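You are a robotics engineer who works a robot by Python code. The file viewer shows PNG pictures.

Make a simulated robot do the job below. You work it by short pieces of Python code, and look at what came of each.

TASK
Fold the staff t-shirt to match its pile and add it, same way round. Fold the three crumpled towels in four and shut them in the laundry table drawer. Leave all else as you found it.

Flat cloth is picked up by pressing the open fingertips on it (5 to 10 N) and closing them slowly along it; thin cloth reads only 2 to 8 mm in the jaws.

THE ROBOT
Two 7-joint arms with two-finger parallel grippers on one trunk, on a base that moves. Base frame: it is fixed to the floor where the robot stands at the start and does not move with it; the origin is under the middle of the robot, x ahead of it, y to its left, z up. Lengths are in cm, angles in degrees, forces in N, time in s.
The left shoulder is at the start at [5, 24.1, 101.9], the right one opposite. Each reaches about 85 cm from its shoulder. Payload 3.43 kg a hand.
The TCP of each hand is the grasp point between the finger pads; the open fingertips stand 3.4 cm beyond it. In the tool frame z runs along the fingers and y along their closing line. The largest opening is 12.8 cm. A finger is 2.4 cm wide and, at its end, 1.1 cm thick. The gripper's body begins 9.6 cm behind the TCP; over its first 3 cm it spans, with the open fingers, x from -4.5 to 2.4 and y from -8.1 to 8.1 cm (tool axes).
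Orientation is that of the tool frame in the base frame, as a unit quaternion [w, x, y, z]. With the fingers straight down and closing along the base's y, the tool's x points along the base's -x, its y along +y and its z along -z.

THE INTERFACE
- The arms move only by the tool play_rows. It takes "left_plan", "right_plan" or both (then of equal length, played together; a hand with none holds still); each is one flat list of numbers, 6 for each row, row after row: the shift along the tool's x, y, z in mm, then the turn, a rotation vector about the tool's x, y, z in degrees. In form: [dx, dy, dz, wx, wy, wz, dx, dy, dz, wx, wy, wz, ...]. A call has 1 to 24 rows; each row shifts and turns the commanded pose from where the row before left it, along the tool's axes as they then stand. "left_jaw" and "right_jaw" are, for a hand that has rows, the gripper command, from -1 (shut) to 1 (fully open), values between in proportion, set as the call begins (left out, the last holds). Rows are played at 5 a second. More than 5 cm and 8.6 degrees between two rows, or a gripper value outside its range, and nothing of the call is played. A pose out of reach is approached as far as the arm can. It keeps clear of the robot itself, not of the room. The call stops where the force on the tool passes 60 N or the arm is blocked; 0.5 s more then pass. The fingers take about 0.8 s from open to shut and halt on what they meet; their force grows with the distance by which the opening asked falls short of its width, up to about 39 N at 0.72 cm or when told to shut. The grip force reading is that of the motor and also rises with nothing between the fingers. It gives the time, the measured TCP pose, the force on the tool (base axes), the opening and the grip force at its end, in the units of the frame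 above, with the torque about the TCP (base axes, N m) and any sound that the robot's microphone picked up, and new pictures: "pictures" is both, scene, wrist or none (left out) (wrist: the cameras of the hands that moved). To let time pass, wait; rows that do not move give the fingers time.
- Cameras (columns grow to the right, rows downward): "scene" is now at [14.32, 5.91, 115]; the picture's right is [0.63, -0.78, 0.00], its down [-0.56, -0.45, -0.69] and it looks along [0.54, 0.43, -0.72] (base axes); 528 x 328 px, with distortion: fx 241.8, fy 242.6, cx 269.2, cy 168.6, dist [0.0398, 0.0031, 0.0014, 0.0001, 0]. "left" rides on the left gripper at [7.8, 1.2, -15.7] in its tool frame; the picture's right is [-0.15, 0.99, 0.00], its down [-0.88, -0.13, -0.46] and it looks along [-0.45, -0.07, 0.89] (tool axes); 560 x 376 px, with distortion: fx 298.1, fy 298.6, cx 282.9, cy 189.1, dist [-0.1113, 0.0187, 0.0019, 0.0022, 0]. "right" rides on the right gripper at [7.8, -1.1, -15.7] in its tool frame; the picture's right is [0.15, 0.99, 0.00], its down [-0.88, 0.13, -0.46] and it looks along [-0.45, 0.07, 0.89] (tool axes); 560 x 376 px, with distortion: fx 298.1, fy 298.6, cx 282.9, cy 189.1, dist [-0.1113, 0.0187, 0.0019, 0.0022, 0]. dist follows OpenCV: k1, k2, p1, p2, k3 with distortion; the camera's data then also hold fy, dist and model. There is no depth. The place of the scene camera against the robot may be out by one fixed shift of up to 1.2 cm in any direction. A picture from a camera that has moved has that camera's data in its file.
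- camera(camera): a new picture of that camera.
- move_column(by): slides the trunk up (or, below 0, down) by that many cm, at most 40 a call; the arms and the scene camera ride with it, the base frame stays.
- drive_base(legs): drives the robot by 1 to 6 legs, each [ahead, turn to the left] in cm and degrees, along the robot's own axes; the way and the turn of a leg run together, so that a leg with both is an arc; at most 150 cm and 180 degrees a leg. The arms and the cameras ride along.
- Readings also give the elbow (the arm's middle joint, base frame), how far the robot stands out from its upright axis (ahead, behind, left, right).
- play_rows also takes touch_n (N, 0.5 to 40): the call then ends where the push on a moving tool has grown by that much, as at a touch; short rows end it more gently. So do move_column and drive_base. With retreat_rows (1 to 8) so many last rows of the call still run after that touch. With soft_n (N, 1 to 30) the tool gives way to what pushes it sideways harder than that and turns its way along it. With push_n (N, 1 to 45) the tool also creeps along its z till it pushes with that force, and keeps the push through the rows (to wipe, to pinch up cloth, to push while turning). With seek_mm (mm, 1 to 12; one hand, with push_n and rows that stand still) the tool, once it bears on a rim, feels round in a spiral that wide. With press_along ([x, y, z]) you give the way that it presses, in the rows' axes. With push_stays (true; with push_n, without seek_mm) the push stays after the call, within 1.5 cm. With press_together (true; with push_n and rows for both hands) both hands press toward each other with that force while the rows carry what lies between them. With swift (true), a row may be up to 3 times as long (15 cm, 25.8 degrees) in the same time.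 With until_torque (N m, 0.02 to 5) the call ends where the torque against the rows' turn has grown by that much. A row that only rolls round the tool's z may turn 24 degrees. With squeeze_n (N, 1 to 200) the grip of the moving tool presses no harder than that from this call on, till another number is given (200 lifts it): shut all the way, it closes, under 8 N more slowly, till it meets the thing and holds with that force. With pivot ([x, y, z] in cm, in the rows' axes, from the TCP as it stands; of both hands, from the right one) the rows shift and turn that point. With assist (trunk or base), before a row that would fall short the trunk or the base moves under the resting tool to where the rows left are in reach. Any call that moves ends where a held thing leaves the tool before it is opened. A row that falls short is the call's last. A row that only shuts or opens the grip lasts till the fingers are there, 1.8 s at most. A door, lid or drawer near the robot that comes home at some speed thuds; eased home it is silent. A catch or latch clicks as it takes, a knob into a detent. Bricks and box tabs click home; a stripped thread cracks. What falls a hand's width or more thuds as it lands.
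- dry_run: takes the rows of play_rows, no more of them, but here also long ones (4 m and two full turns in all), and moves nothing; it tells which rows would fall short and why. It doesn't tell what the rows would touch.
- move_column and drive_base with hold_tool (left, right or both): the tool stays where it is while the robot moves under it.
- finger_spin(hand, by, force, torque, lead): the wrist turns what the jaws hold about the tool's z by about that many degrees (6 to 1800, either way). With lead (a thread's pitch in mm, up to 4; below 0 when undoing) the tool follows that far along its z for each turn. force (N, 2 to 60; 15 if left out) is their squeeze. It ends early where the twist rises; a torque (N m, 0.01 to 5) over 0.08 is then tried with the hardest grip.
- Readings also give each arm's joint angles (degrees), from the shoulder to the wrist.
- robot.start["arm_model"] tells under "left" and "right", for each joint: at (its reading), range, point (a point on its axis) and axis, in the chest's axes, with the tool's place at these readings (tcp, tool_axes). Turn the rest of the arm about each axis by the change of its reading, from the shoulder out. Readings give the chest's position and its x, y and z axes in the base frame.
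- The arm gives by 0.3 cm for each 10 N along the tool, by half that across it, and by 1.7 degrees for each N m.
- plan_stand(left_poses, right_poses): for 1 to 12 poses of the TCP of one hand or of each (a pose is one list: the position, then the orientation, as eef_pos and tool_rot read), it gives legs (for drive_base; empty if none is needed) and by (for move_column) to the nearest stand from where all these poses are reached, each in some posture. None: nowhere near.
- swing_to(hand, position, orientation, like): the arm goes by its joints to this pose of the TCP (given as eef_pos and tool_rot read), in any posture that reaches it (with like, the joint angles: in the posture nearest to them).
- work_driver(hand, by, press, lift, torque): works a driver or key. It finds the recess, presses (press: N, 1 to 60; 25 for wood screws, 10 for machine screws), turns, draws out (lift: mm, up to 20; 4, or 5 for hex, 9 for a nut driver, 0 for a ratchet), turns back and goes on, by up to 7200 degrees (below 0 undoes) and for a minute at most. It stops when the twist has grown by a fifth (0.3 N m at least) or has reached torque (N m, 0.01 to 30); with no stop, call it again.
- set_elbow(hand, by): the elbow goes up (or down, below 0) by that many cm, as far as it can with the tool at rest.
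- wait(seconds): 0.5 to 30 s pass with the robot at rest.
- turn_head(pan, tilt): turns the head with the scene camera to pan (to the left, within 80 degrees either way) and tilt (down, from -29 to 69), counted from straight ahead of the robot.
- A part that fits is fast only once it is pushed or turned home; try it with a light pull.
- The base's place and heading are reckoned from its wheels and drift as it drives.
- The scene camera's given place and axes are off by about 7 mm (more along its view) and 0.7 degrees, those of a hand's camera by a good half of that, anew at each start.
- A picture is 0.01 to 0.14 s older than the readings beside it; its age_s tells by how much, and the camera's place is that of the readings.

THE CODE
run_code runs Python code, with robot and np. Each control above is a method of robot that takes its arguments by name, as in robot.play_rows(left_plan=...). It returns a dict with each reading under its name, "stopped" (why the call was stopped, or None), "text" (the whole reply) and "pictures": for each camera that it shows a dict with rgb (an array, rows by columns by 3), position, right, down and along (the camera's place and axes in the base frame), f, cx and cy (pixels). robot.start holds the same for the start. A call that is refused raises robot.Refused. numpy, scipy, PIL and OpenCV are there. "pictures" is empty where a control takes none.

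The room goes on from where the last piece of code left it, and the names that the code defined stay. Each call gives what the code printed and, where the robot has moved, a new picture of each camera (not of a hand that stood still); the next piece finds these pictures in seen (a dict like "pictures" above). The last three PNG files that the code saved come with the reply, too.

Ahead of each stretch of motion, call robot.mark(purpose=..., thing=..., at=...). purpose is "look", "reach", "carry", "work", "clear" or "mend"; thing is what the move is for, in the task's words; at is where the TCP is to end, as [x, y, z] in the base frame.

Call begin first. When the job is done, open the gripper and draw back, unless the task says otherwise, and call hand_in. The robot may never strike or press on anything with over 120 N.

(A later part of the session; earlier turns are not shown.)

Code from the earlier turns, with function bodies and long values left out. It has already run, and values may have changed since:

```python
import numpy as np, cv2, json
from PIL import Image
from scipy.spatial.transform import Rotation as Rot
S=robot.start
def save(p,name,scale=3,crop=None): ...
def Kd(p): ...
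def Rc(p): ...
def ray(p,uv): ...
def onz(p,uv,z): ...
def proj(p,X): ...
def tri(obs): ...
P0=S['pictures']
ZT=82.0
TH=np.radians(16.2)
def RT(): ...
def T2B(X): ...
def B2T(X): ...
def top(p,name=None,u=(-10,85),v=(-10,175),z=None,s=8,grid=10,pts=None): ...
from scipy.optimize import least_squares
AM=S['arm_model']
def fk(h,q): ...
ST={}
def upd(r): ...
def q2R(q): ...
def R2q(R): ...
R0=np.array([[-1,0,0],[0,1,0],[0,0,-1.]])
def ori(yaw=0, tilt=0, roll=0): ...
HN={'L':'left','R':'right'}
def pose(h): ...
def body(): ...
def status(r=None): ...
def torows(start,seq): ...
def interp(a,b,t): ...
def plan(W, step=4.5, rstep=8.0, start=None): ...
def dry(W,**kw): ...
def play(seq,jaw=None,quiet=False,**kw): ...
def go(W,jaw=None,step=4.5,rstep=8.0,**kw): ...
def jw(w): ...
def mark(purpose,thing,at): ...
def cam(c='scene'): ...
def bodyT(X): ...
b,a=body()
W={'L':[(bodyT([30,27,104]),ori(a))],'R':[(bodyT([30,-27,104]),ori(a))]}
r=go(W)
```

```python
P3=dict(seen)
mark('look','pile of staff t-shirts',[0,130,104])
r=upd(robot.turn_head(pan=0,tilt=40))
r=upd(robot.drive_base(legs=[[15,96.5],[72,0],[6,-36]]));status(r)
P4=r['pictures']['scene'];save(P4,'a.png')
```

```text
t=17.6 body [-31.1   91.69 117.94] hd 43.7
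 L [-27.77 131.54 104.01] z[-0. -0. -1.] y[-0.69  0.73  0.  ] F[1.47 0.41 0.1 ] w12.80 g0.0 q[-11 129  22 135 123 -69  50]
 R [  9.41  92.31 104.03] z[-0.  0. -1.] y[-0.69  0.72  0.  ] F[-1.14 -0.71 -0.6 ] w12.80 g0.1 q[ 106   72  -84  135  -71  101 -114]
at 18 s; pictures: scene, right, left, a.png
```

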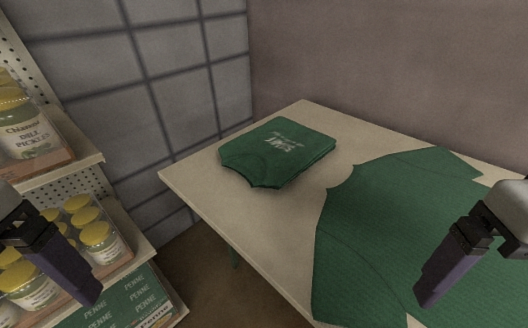

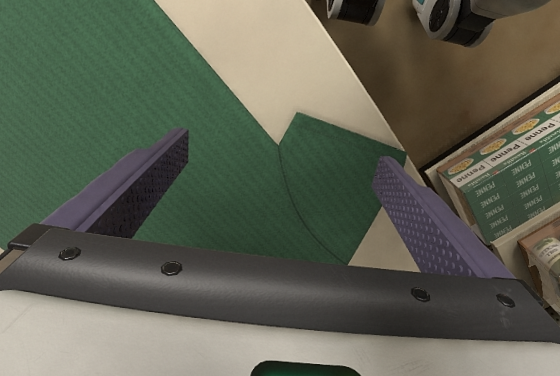

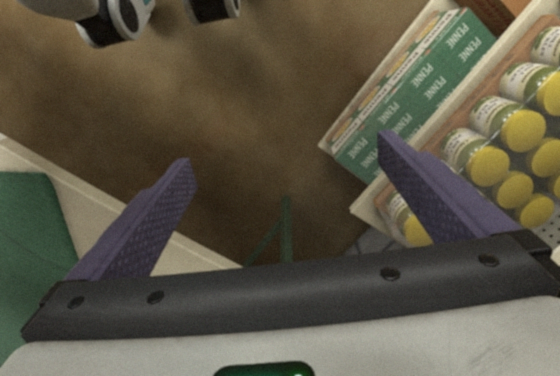

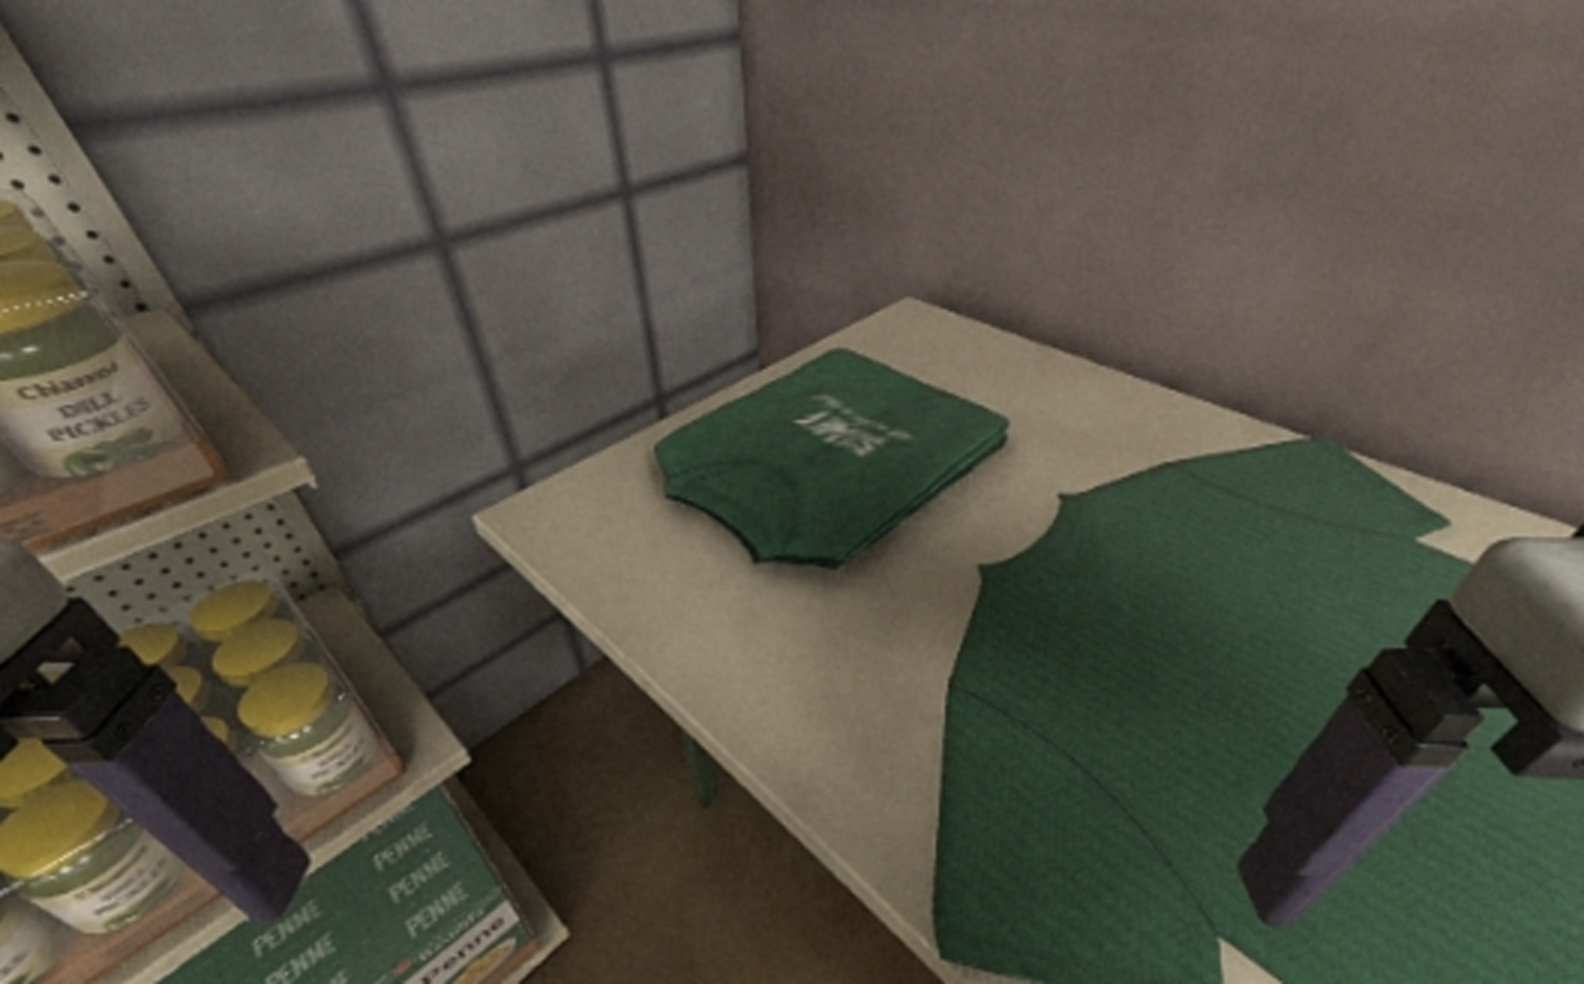

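```python
P4s=dict(seen)
def avg(c='scene',n=4):
    ps=[cam(c) for _ in range(n)];p=dict(ps[-1]);p['rgb']=np.mean([q['rgb'] for q in ps],0).round().astype('u1');return p
def bright(p,g=0.7):
    q=dict(p);q['rgb']=(255*(p['rgb']/255.)**g).astype('u1');return q
P4=avg('scene',6)
save(bright(P4),'a.png',9,(205,100,355,200))
top(bright(P4),'b.png',u=(-5,80),v=(85,175),s=12)
print('table corners',B2T(onz(P4,[(473/3-.33,516/3-.33),(909/3-.33,297/3-.33)],ZT)))
pp=np.array([(838,349),(1006,420),(836,563),(757,558),(666,490),(655,448)])/3-.33
for z in(84,85,86,87): print(z,B2T(onz(P4,pp,z))[:,:2].ravel())
print(B2T(tri([(P4,pp[0]),(P3['scene'],(261,97))])[0]),B2T(tri([(P4,pp[1]),(P3['scene'],(286,106))])[0]))
save(bright(P3['scene']),'c.png',12,(205,85,305,135))
```

```text
table corners [[ -0.82 168.85  82.  ]
 [ 74.34 169.28  82.  ]]
84 [ 50.35 163.32  50.98 136.79  18.76 135.15  14.06 141.04  14.46 155.56  18.33 162.58]
85 [ 48.91 162.06  49.53 136.09  17.98 134.48  13.38 140.25  13.78 154.47  17.56 161.35]
86 [ 47.48 160.81  48.09 135.39  17.21 133.82  12.71 139.46  13.09 153.38  16.8  160.11]
87 [ 46.05 159.56  46.64 134.69  16.44 133.15  12.03 138.67  12.41 152.29  16.03 158.87]
[ 49.31 162.41  84.73] [ 51.84 136.96  84.04]
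at 18 s; pictures: a.png, b.png, c.png
```

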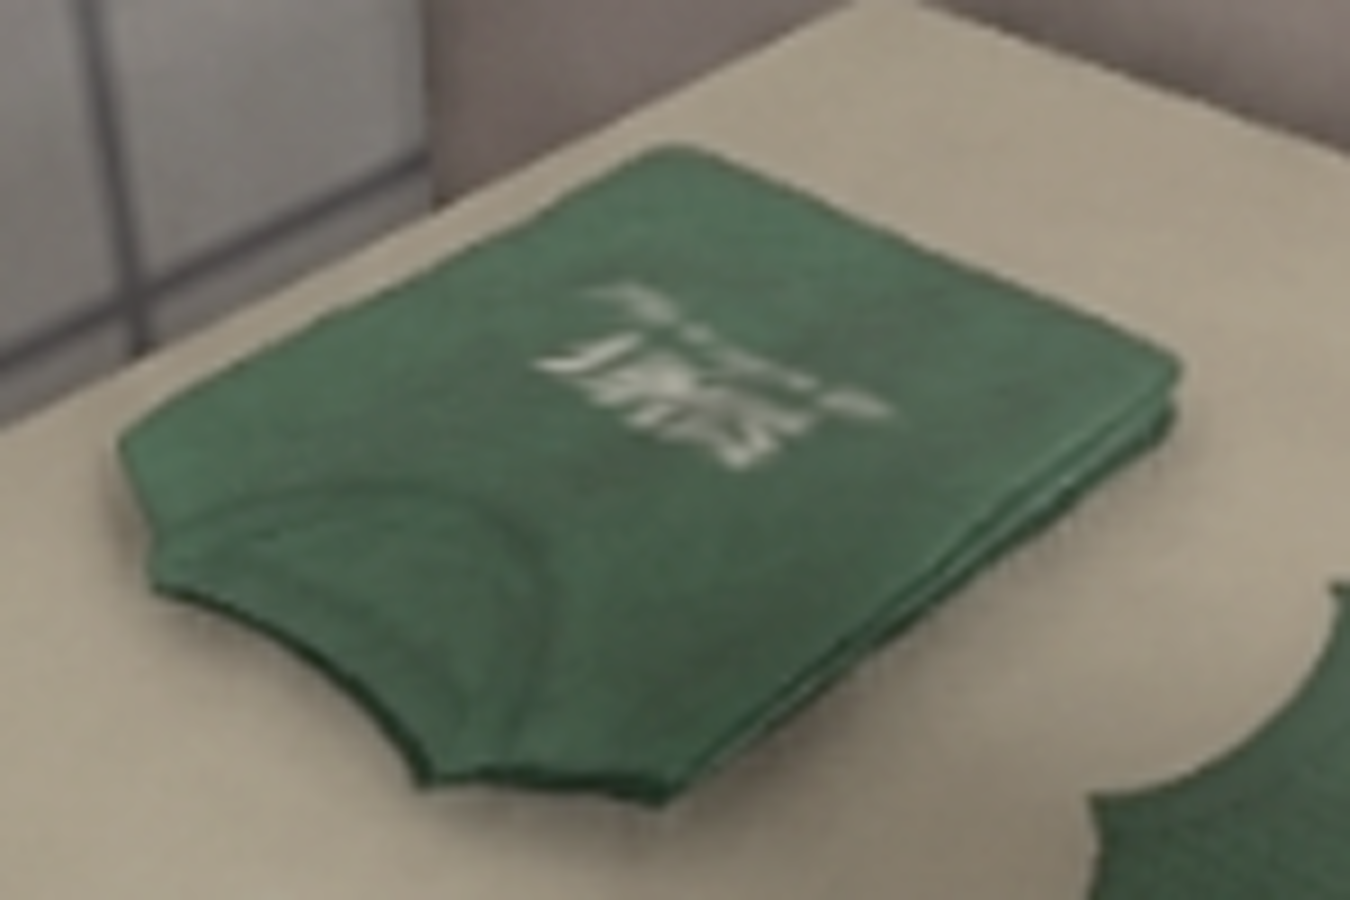

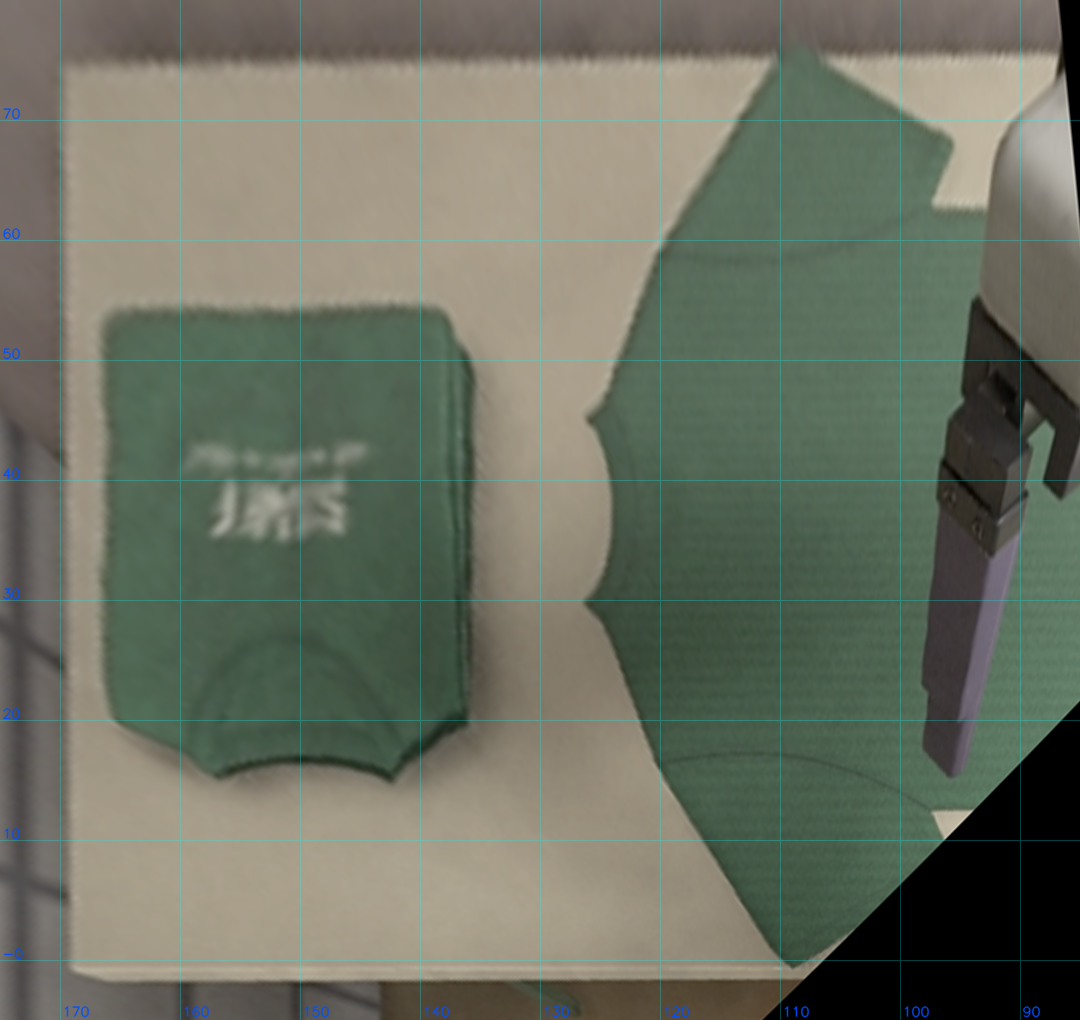

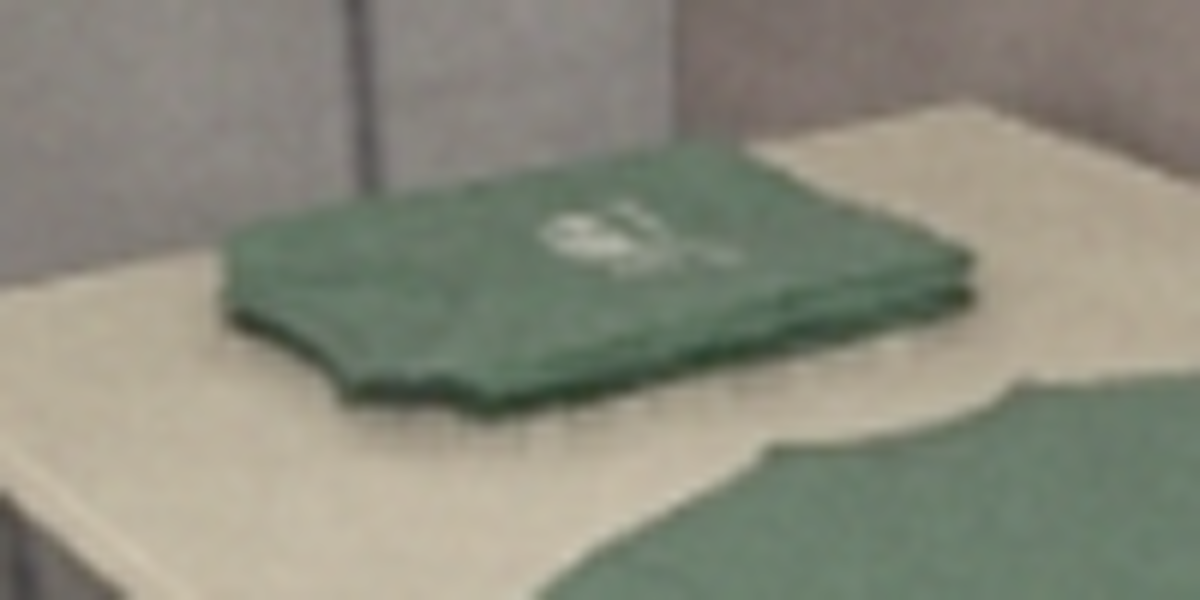

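```python
mark('reach','staff t-shirt',[3,107,90])
r=upd(robot.drive_base(legs=[[-8,-43.7],[-11,0]]));status(r)
P5=avg('scene',4)
top(bright(P5),'a.png',u=(-10,80),v=(20,150),s=11)
```

```text
t=20.6 body [-48.79  88.83 117.94] hd 0.1
 L [-19.27 115.3  104.18] z[ 0.01 -0.   -1.  ] y[ 0.01  1.   -0.  ] F[ 1.05  0.74 -1.6 ] w12.80 g0.0 q[-11 129  22 135 123 -69  50]
 R [-19.69  61.25 104.19] z[ 0.01 -0.   -1.  ] y[ 0.01  1.   -0.  ] F[-0.6  0.8 -0.4] w12.80 g0.0 q[ 106   72  -84  136  -71  101 -114]
at 21 s; pictures: scene, right, left, a.png
```

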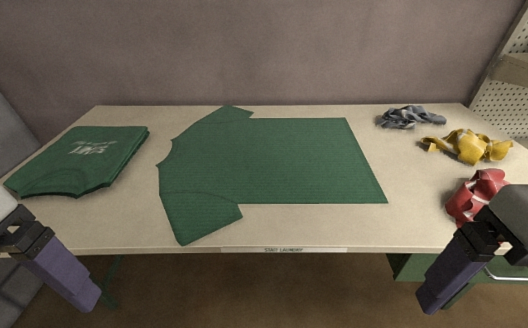

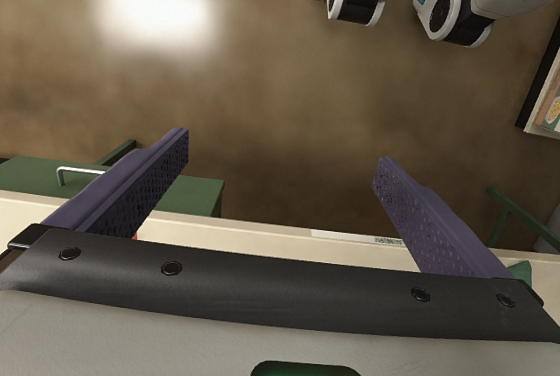

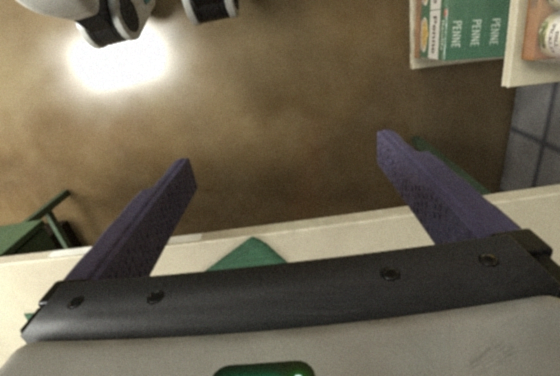

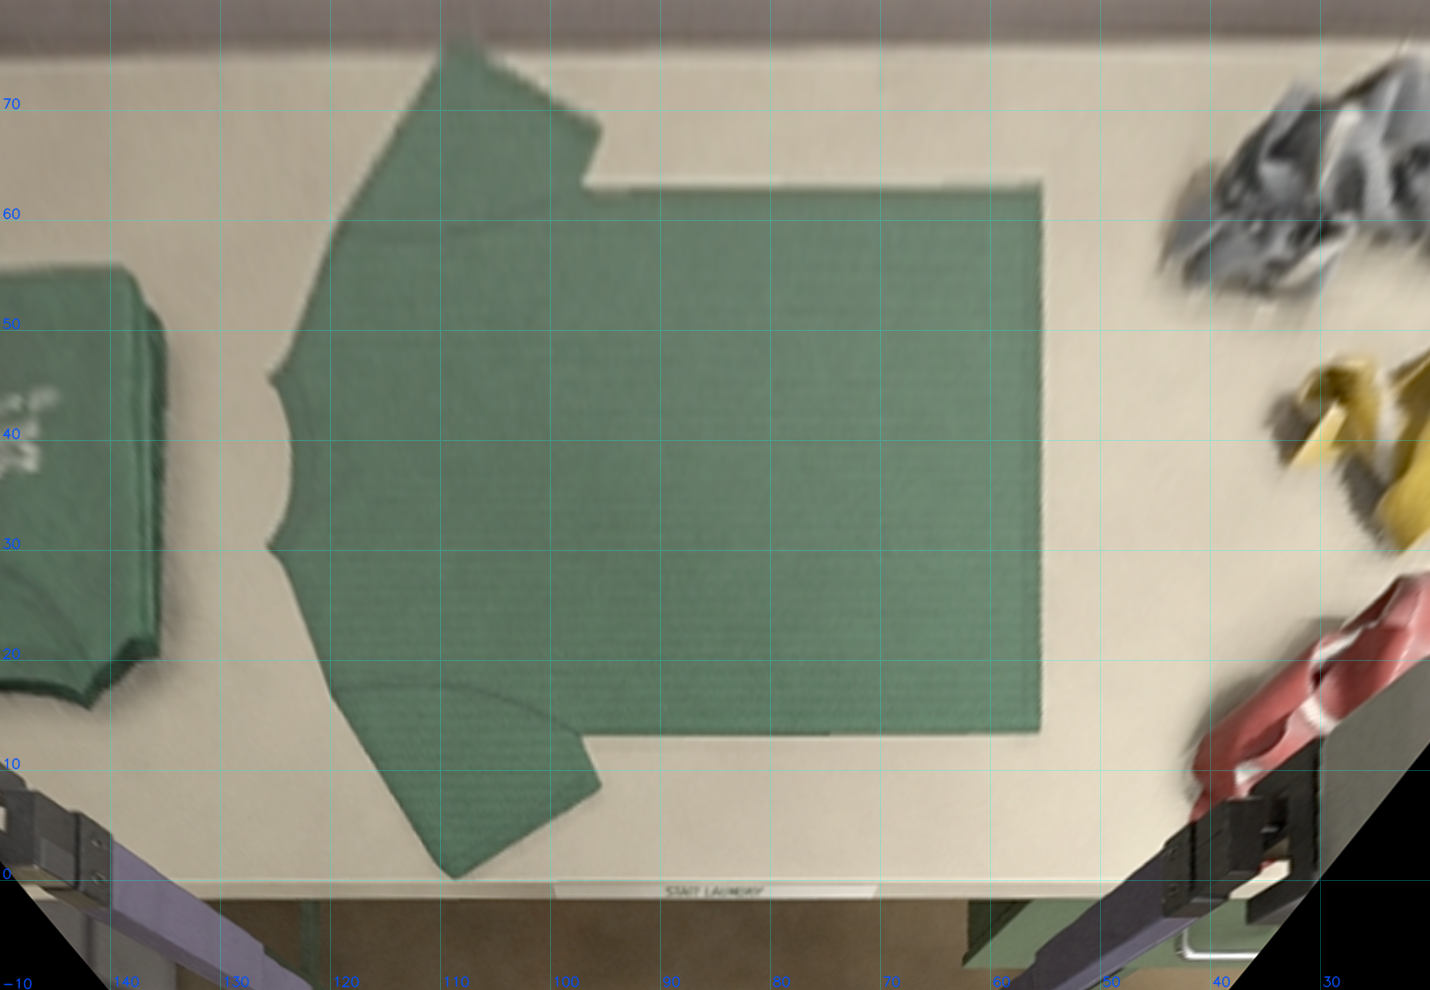

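```python
P5s=dict(seen)
print(B2T(onz(seen['left'],[(252,237)],ZT)),B2T(tri([(seen['left'],(252,237)),(P5,(182,246))])[0]))
def tp(tip,R): return (np.array(tip,float)-3.4*R[:,2],R)
def tip(h):
    p,R=pose(h);return p+3.4*R[:,2]
Ra=ori(0,30)
mark('reach','staff t-shirt',[2,107.8,86])
W={'L':[tp([-2,109,94],ori(0,20)),tp([2.2,107.8,86],Ra)],'R':[tp([7,60,94],ori(0,20)),tp([13.8,59.5,86],Ra)]}
dry(W)
r=go(W,jaw={'L':jw(4.5),'R':jw(4.5)},step=[4.5,3])
for h in 'LR':
    p=seen[HN[h]];print(h,tip(h))
top(seen['left'],'a.png',u=(-8,20),v=(93,123),s=25,grid=5);top(seen['right'],'b.png',u=(3,31),v=(45,75),s=25,grid=5)
```

```text
[[ -0.18 107.5   82.  ]] [ -1.26 107.91  83.73]
DRY: every row is in reach
t=23.1 body [-48.79  88.83 117.87] hd 0.1
 L [  0.78 107.71  88.72] z[ 0.5  -0.   -0.87] y[-0.  1. -0.] F[ 1.18  0.49 -0.2 ] w4.51 g0.0 q[-63 145  40 118  56 -48  99]
 R [12.34 59.54 88.73] z[ 0.49  0.   -0.87] y[-0.  1.  0.] F[ 1.02  0.64 -2.4 ] w4.54 g0.1 q[  82   50  -93   90 -117   59 -132]
 left joints allow a turn about the tool's z of: [270.0, -70.0] | right joints allow a turn about the tool's z of: [340.0, -40.0]
L [  2.47 107.7   85.77]
R [14.02 59.55 85.77]
at 23 s; pictures: scene, right, left, a.png, b.png
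```

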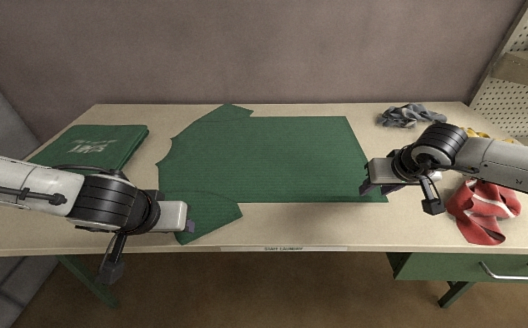

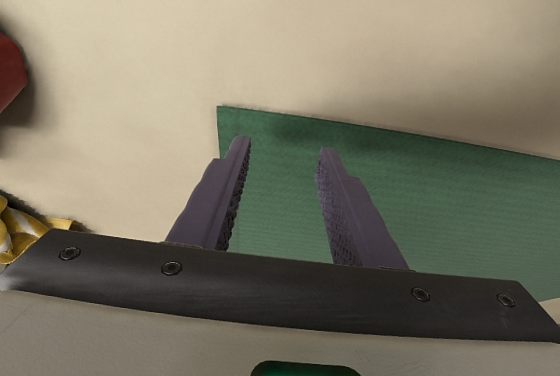

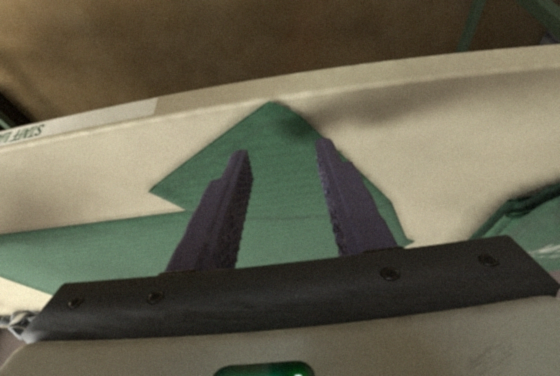

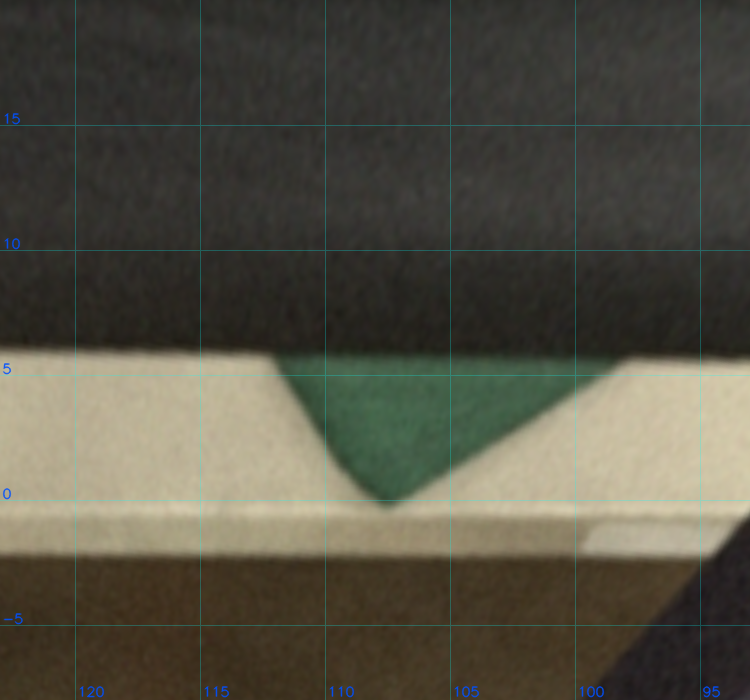

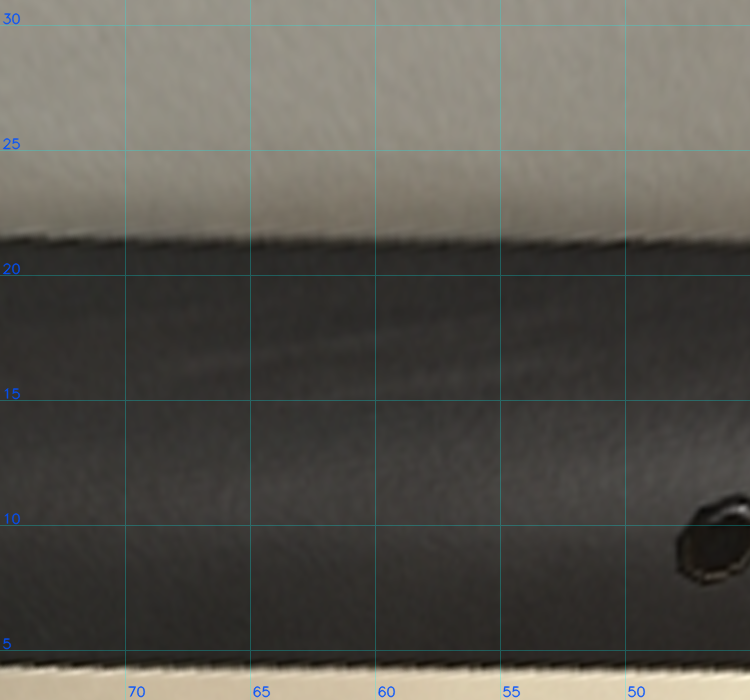

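```python
top(seen['left'],'a.png',u=(-8,20),v=(93,123),s=25,grid=5);top(seen['right'],'b.png',u=(3,31),v=(45,75),s=25,grid=5)
def toC(p,R,b=None,a=None):
    if b is None: b,a=body()
    Z=Rot.from_euler('z',a,degrees=True).as_matrix();return Z.T@(np.array(p)-b),Z.T@R
def fromC(p,R,b=None,a=None):
    if b is None: b,a=body()
    Z=Rot.from_euler('z',a,degrees=True).as_matrix();return Z@p+b,Z@R
def ik(h,p,R,q0,b=None,a=None,w=0.01):
    n=HN[h];pc,Rc_=toC(p,R,b,a);rg=np.array(AM[n]['range']);q0=np.clip(np.array(q0,float),rg[:,0]+2.1,rg[:,1]-2.1)
    def f(q):
        pp,RR,_=fk(n,q);return np.r_[pp-pc,Rot.from_matrix(RR@Rc_.T).as_rotvec(degrees=True)*.5,w*(q-q0)]
    s=least_squares(f,q0,bounds=(rg[:,0]+2,rg[:,1]-2));return s.x,float(np.linalg.norm(s.fun[:6]))
pa=tp([-4,108,97],ori(0,20));pb=tp([0,107.5,91],Ra)
qa,e=ik('L',*pa,ST['left_joint angles']);print(qa,e)
qb,e=ik('L',*pb,[82,55,-93,110,63,-59,50]);print(qb,e)
for t in np.linspace(0,1,9):
    p,R,pts=fk('left',qa+(qb-qa)*t);p,R=fromC(p,R);print(p,R[:,2],fromC(pts[3],R)[0])
```

```text
[-47.31 136.42  50.59 125.91  90.19 -61.81  76.52] 0.02118181619061886
[ 85.29  51.37 -92.07 126.49  54.85 -80.16  78.54] 0.017403520129770957
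[ -5.16 108.   100.18] [ 0.34  0.   -0.94] [-25.73 133.24 132.89]
[ -3.56 120.1  102.81] [ 0.42  0.15 -0.9 ] [-32.72 137.49 133.35]
[ -5.09 128.64 102.97] [ 0.42  0.22 -0.88] [-38.68 140.8  130.63]
[ -6.97 132.3  100.36] [ 0.41  0.19 -0.89] [-42.22 142.99 125.63]
[ -7.36 131.    96.54] [ 0.4   0.1  -0.91] [-42.58 143.93 119.81]
[ -6.14 125.85  93.49] [ 0.4   0.   -0.92] [-39.79 143.6  114.82]
[ -4.35 118.79  92.25] [ 0.41 -0.07 -0.91] [-34.65 142.06 112.1 ]
[ -2.88 112.03  92.61] [ 0.43 -0.07 -0.9 ] [-28.55 139.45 112.49]
[ -1.69 107.51  93.94] [ 0.5  -0.   -0.87] [-23.05 135.97 116.09]
at 23 s; pictures: a.png, b.png
```

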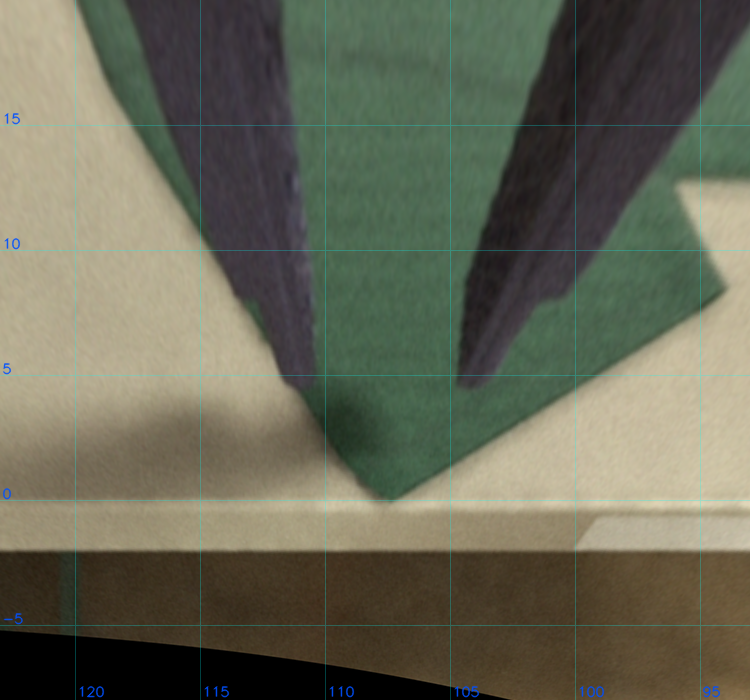

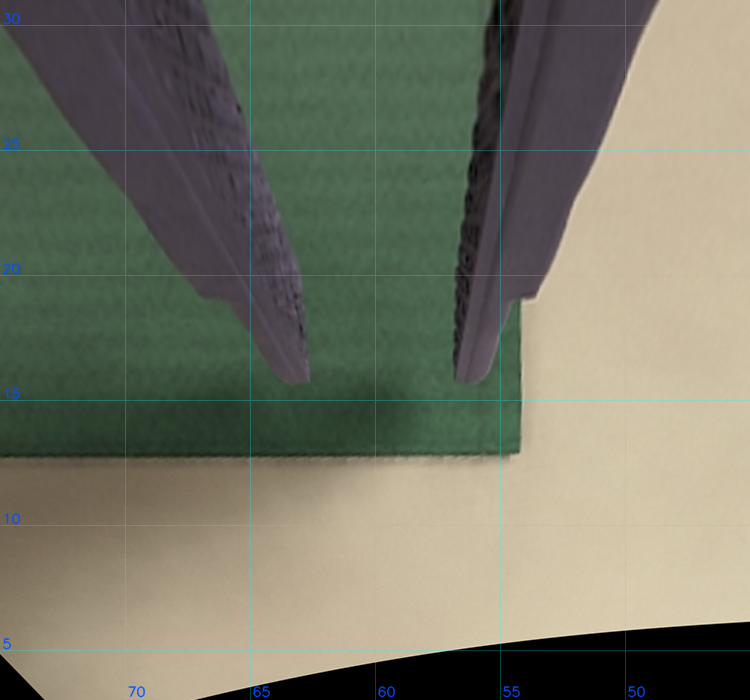

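```python
P6=dict(seen)
mark('reach','staff t-shirt',[2,106.6,86])
r=go({'L':[pa]},quiet=True)
def swing(h,P,like):
    r=upd(robot.swing_to(hand=HN[h],position=[float(x) for x in T2B(P[0])],orientation=R2q(RT()@P[1]),like=[float(x) for x in like]));status(r);return r
try: r=swing('L',pb,qb)
except robot.Refused as e: print('refused',e)
```

```text
t=29.2 body [-48.79  88.83 117.92] hd 0.1
 L [ -1.7  107.5   93.98] z[ 0.5   0.   -0.86] y[-0.  1.  0.] F[ 0.81  0.28 -2.6 ] w4.51 g0.1 q[ 82  52 -89 126  54 -81  77]
 R [12.31 59.52 88.73] z[ 0.49  0.   -0.87] y[-0.  1.  0.] F[ 0.33  2.2  -3.2 ] w4.54 g0.1 q[  82   50  -94   90 -118   59 -132]
at 29 s; pictures: scene, left
```

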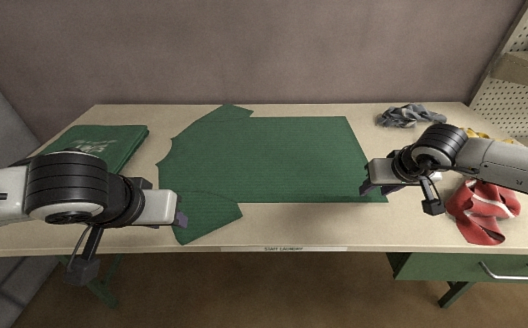

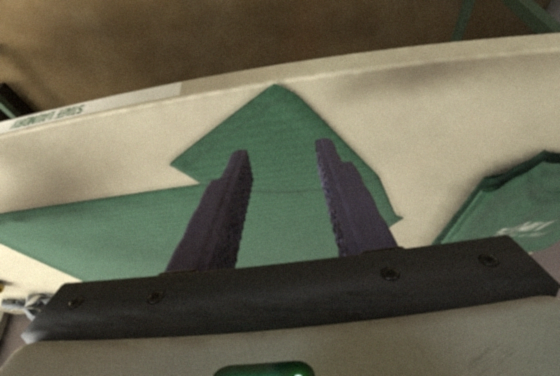

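```python
mark('reach','staff t-shirt',[2.3,106.6,85.6])
r=go({'L':[tp([4.0,106.6,83.7],Ra)],'R':[tp([15.2,58.2,83.7],Ra)]},step=2,quiet=True)
def still(hs,n,jaw=None,**kw):
    a={HN[h]+'_plan':[0.]*(6*n) for h in hs}
    if jaw is not None: a.update({HN[h]+'_jaw':float(jaw[h] if isinstance(jaw,dict) else jaw) for h in hs})
    r=upd(robot.play_rows(**a,**kw));status(r);return r
status()
r=still('LR',6,push_n=7,press_along=[0.5,0,0.866])
print(tip('L'),tip('R'))
```

```text
t=30.7 body [-48.79  88.83 117.92] hd 0.1
 L [  2.26 106.58  86.64] z[ 0.49  0.   -0.87] y[-0.  1.  0.] F[ 2.16 -0.11 -1.  ] w4.51 g0.1 q[ 74  46 -92 113  46 -73  75]
 R [13.48 58.22 86.6 ] z[ 0.5   0.   -0.87] y[-0.  1.  0.] F[ 0.17  4.53 -2.2 ] w4.54 g0.1 q[  79   49  -94   85 -118   55 -134]
t=32.0 body [-48.79  88.83 117.95] hd 0.1
 L [  2.27 106.55  85.75] z[ 0.5  -0.   -0.87] y[ 0.  1. -0.] F[2.12 0.84 7.1 ] w4.51 g0.0 q[ 73  46 -92 113  44 -72  75]
 R [13.51 58.24 85.66] z[ 0.51 -0.   -0.86] y[-0.  1. -0.] F[-2.09  1.75  8.9 ] w4.55 g0.1 q[  78   48  -94   84 -119   53 -133]
 left joints allow a turn about the tool's z of: [280.0, -160.0] | right joints allow a turn about the tool's z of: [340.0, -40.0]
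[  3.97 106.53  82.81] [15.24 58.24 82.73]
at 32 s; pictures: scene, right, left
```

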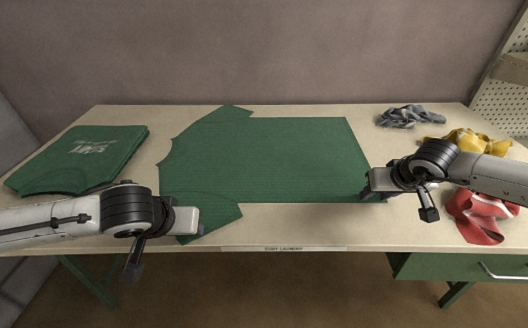

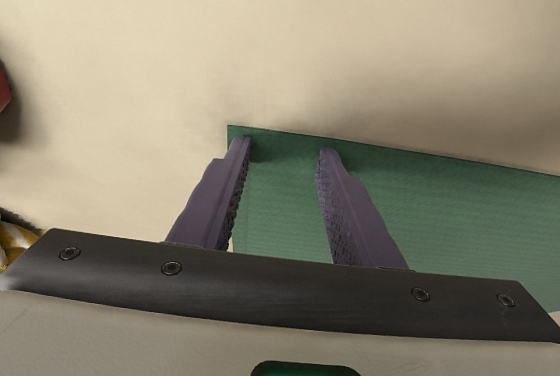

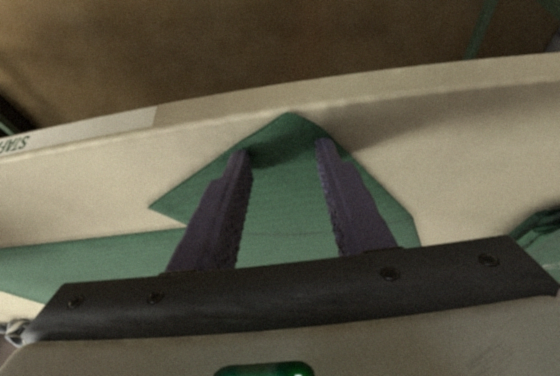

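```python
mark('work','staff t-shirt',pose('L')[0])
r=still('LR',7,jaw=-1,push_n=7,press_along=[0.5,0,0.866],squeeze_n=7.5,pictures='wrist')
print(tip('L'),tip('R'))
def wr(ps,name='a.png',crop=(170,70,400,250),scale=3.4):
    ims=[cv2.resize(bright(p,.8)['rgb'][crop[1]:crop[3],crop[0]:crop[2]],None,fx=scale,fy=scale,interpolation=cv2.INTER_CUBIC) for p in ps]
    Image.fromarray(np.hstack(ims)).save(name)
wr([r['pictures']['left'],r['pictures']['right']])
```

```text
t=37.2 body [-48.79  88.83 117.93] hd 0.1
 L [  2.3  106.42  85.75] z[ 0.51 -0.01 -0.86] y[ 0.    1.   -0.01] F[ 1.92 -1.29  7.3 ] w0.49 g8.3 q[ 73  46 -92 113  44 -72  76]
 R [13.62 58.29 85.67] z[ 0.51 -0.   -0.86] y[0.01 1.   0.  ] F[0.98 0.86 7.2 ] w0.37 g13.2 q[  78   48  -94   84 -119   53 -133]
 left joints allow a turn about the tool's z of: [280.0, -160.0] | right joints allow a turn about the tool's z of: [340.0, -40.0]
[  4.03 106.4   82.82] [15.36 58.29 82.75]
at 37 s; pictures: scene, right, left, a.png
```

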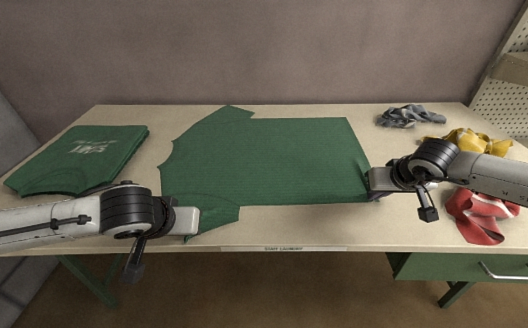

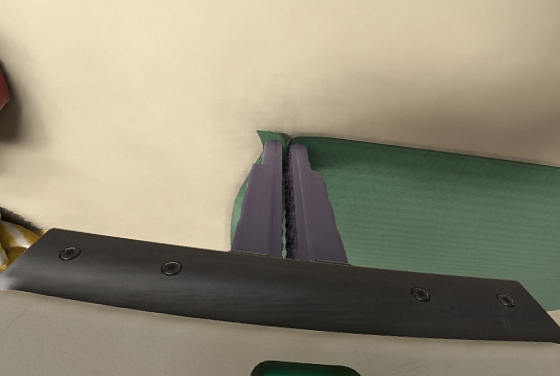

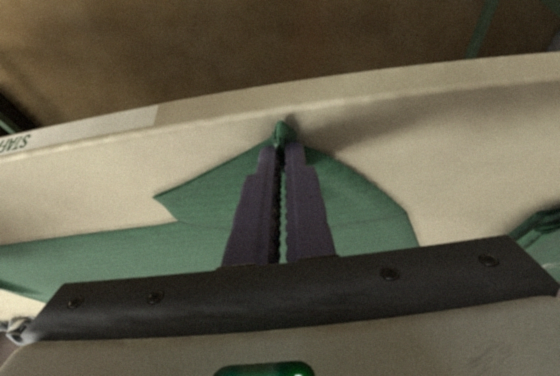

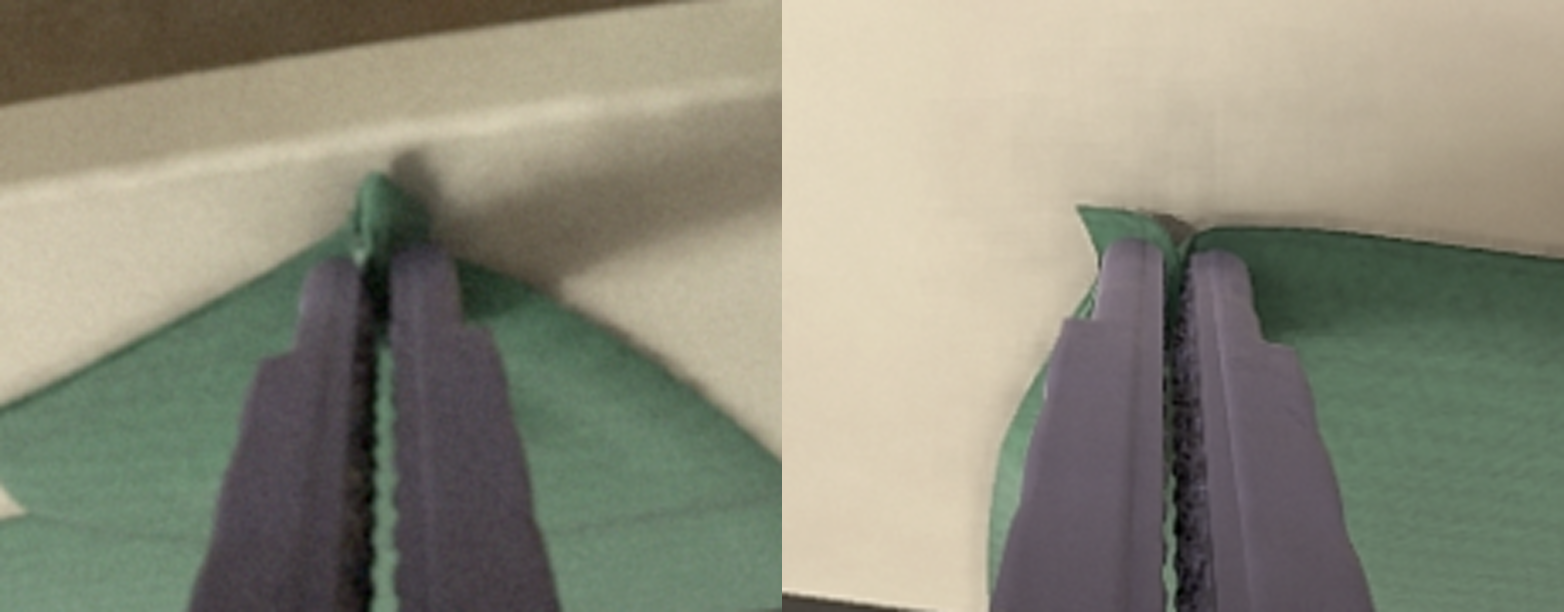

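```python
mark('work','staff t-shirt',[-16,105.5,88])
W={'L':[tp([3,105.7,84.6],ori(0,28)),tp([-16,105.5,85],ori(0,6))],'R':[tp([14.2,59.0,84.6],ori(0,28)),tp([-4.8,59.2,85],ori(0,6))]}
dry(W)
r=go(W,jaw={'L':-1,'R':-1},step=[1.2,2.2],squeeze_n=22,pictures='both')
top(bright(r['pictures']['scene']),'a.png',u=(-25,70),v=(30,150),s=11)
wr([r['pictures']['left'],r['pictures']['right']],'b.png',crop=(120,20,450,260),scale=2.3)
```

```text
DRY: every row is in reach
t=39.9 body [-48.79  88.83 117.95] hd 0.1
 L [-16.39 105.69  88.05] z[ 0.09  0.01 -1.  ] y[0.   1.   0.01] F[ 3.5   0.23 -1.3 ] w0.43 g21.3 q[ 75  51 -89 134  71 -89  84]
 R [-5.24 59.02 87.87] z[ 0.09  0.   -1.  ] y[-0.01  1.    0.  ] F[ 1.2  0.9 -2.3] w0.32 g23.5 q[  82   62  -93  111 -101   79 -131]
 left joints allow a turn about the tool's z of: [260.0, -90.0] | right joints allow a turn about the tool's z of: [300.0, -40.0]
at 40 s; pictures: scene, right, left, a.png, b.png
```

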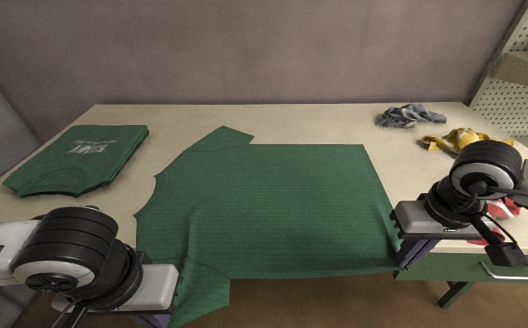

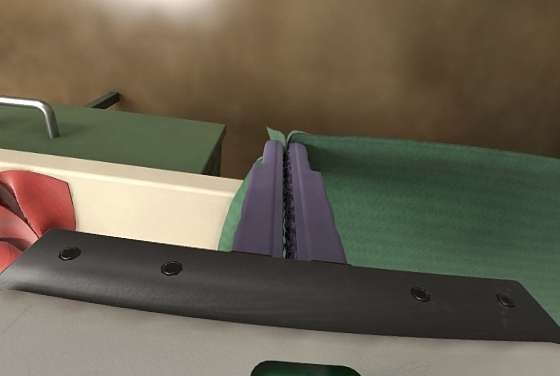

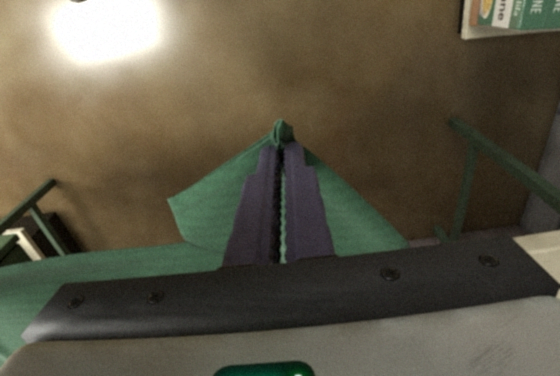

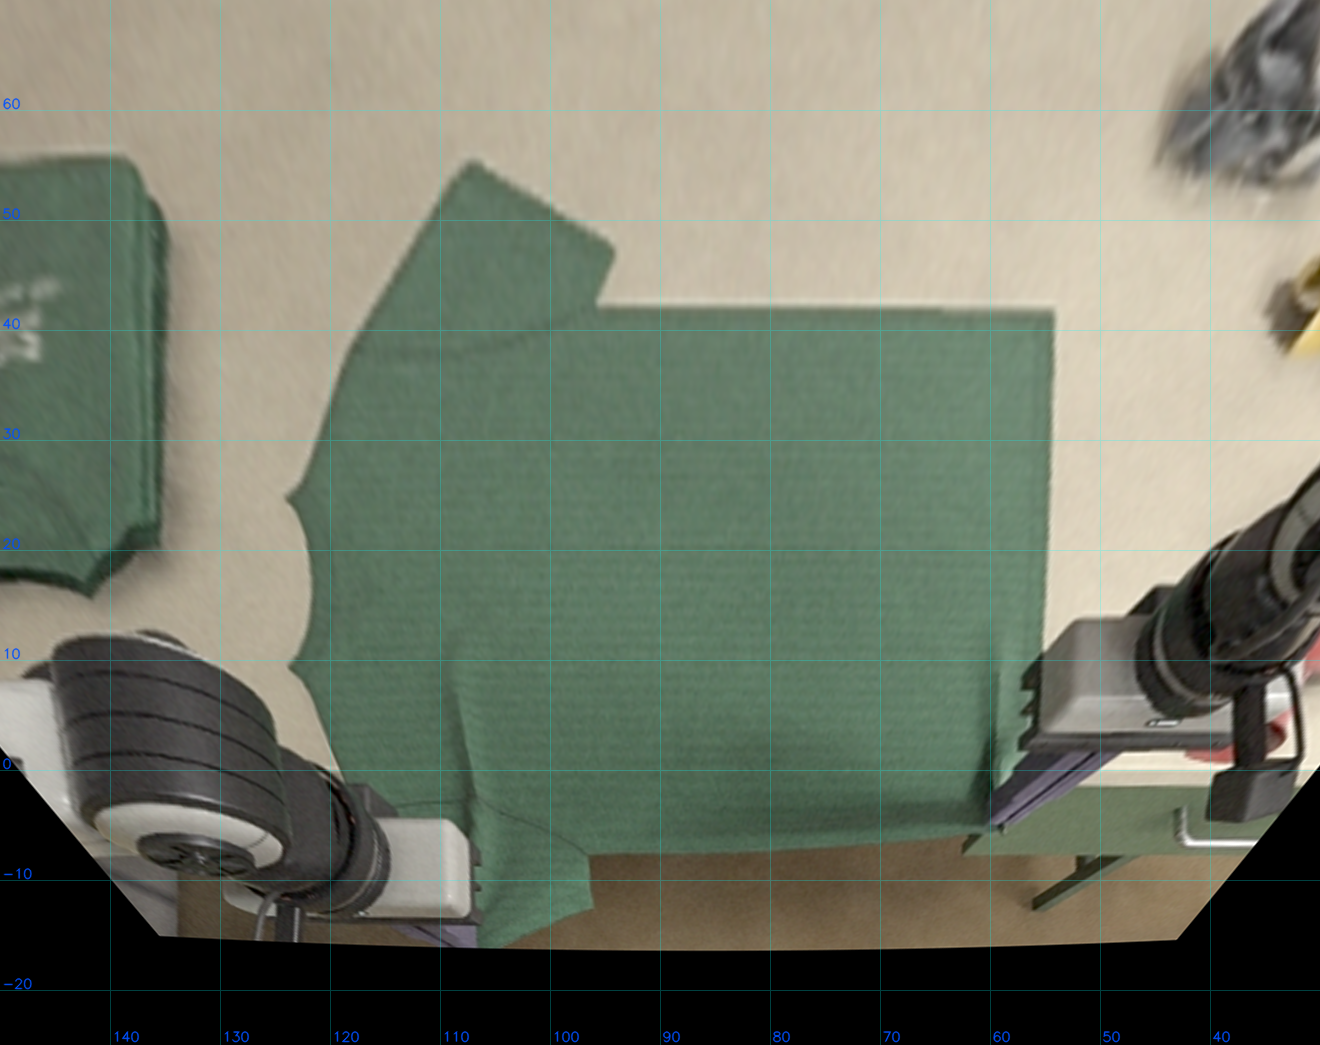

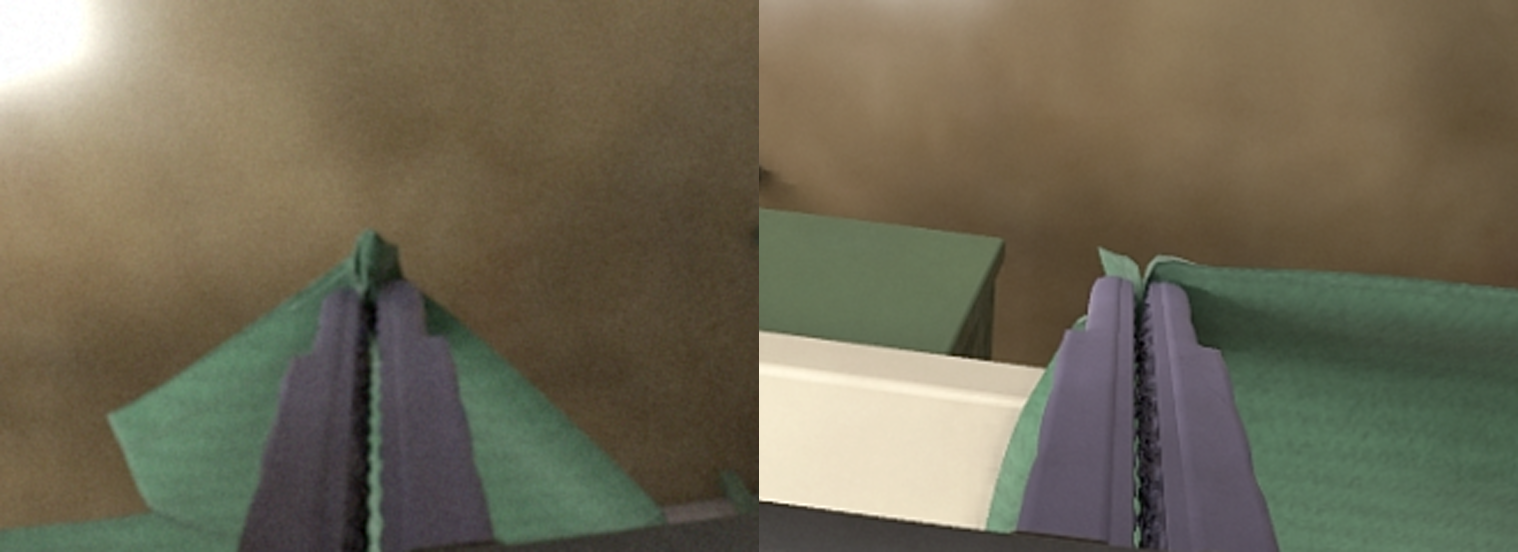

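```python
def cp(c,R): # pose whose pinch point (lower corner of the fingertips) is at c
    return (np.array(c,float)-3.4*R[:,2]-1.0*R[:,0],R)
def pin(h):
    p,R=pose(h);return p+3.4*R[:,2]+1.0*R[:,0]
print(pin('L'),pin('R'))
mark('work','staff t-shirt',[4,105.3,105])
W={'L':[],'R':[]}
for ang,t in zip([25,47,68,90],[0,-7,-13,-20]):
    c,s=np.cos(np.radians(ang)),np.sin(np.radians(ang))
    W['L'].append(cp([3.5-20.3*c,105.3,82.8+19.0*s],ori(0,t)))
    W['R'].append(cp([3.5-9.4*c,59.0,83.3+7.8*s],ori(0,t)))
dry(W)
r=go(W,step=2.7,quiet=True)
r=upd(robot.drive_base(legs=[[29.5,0]],hold_tool='both'));status(r);print(ST['stands out'])
```

```text
[-17.1  105.71  84.58] [-5.93 59.02 84.39]
DRY: every row is in reach
t=49.9 body [-21.07  87.76 117.92] hd -0.2
 L [  4.54 105.25 104.82] z[-0.34 -0.01 -0.94] y[-0.01  1.   -0.  ] F[ 1.96 -0.78 -1.2 ] w0.43 g21.5 q[107  49 -89 128 127 -97  82]
 R [ 4.74 58.94 93.97] z[-0.34 -0.   -0.94] y[ 0.  1. -0.] F[-1.2  1.6  1.8] w0.32 g24.1 q[  88   74  -92  131  -76   98 -122]
[39.0, 28.0, 52.0, 59.0]
at 50 s; pictures: scene, right, left
```

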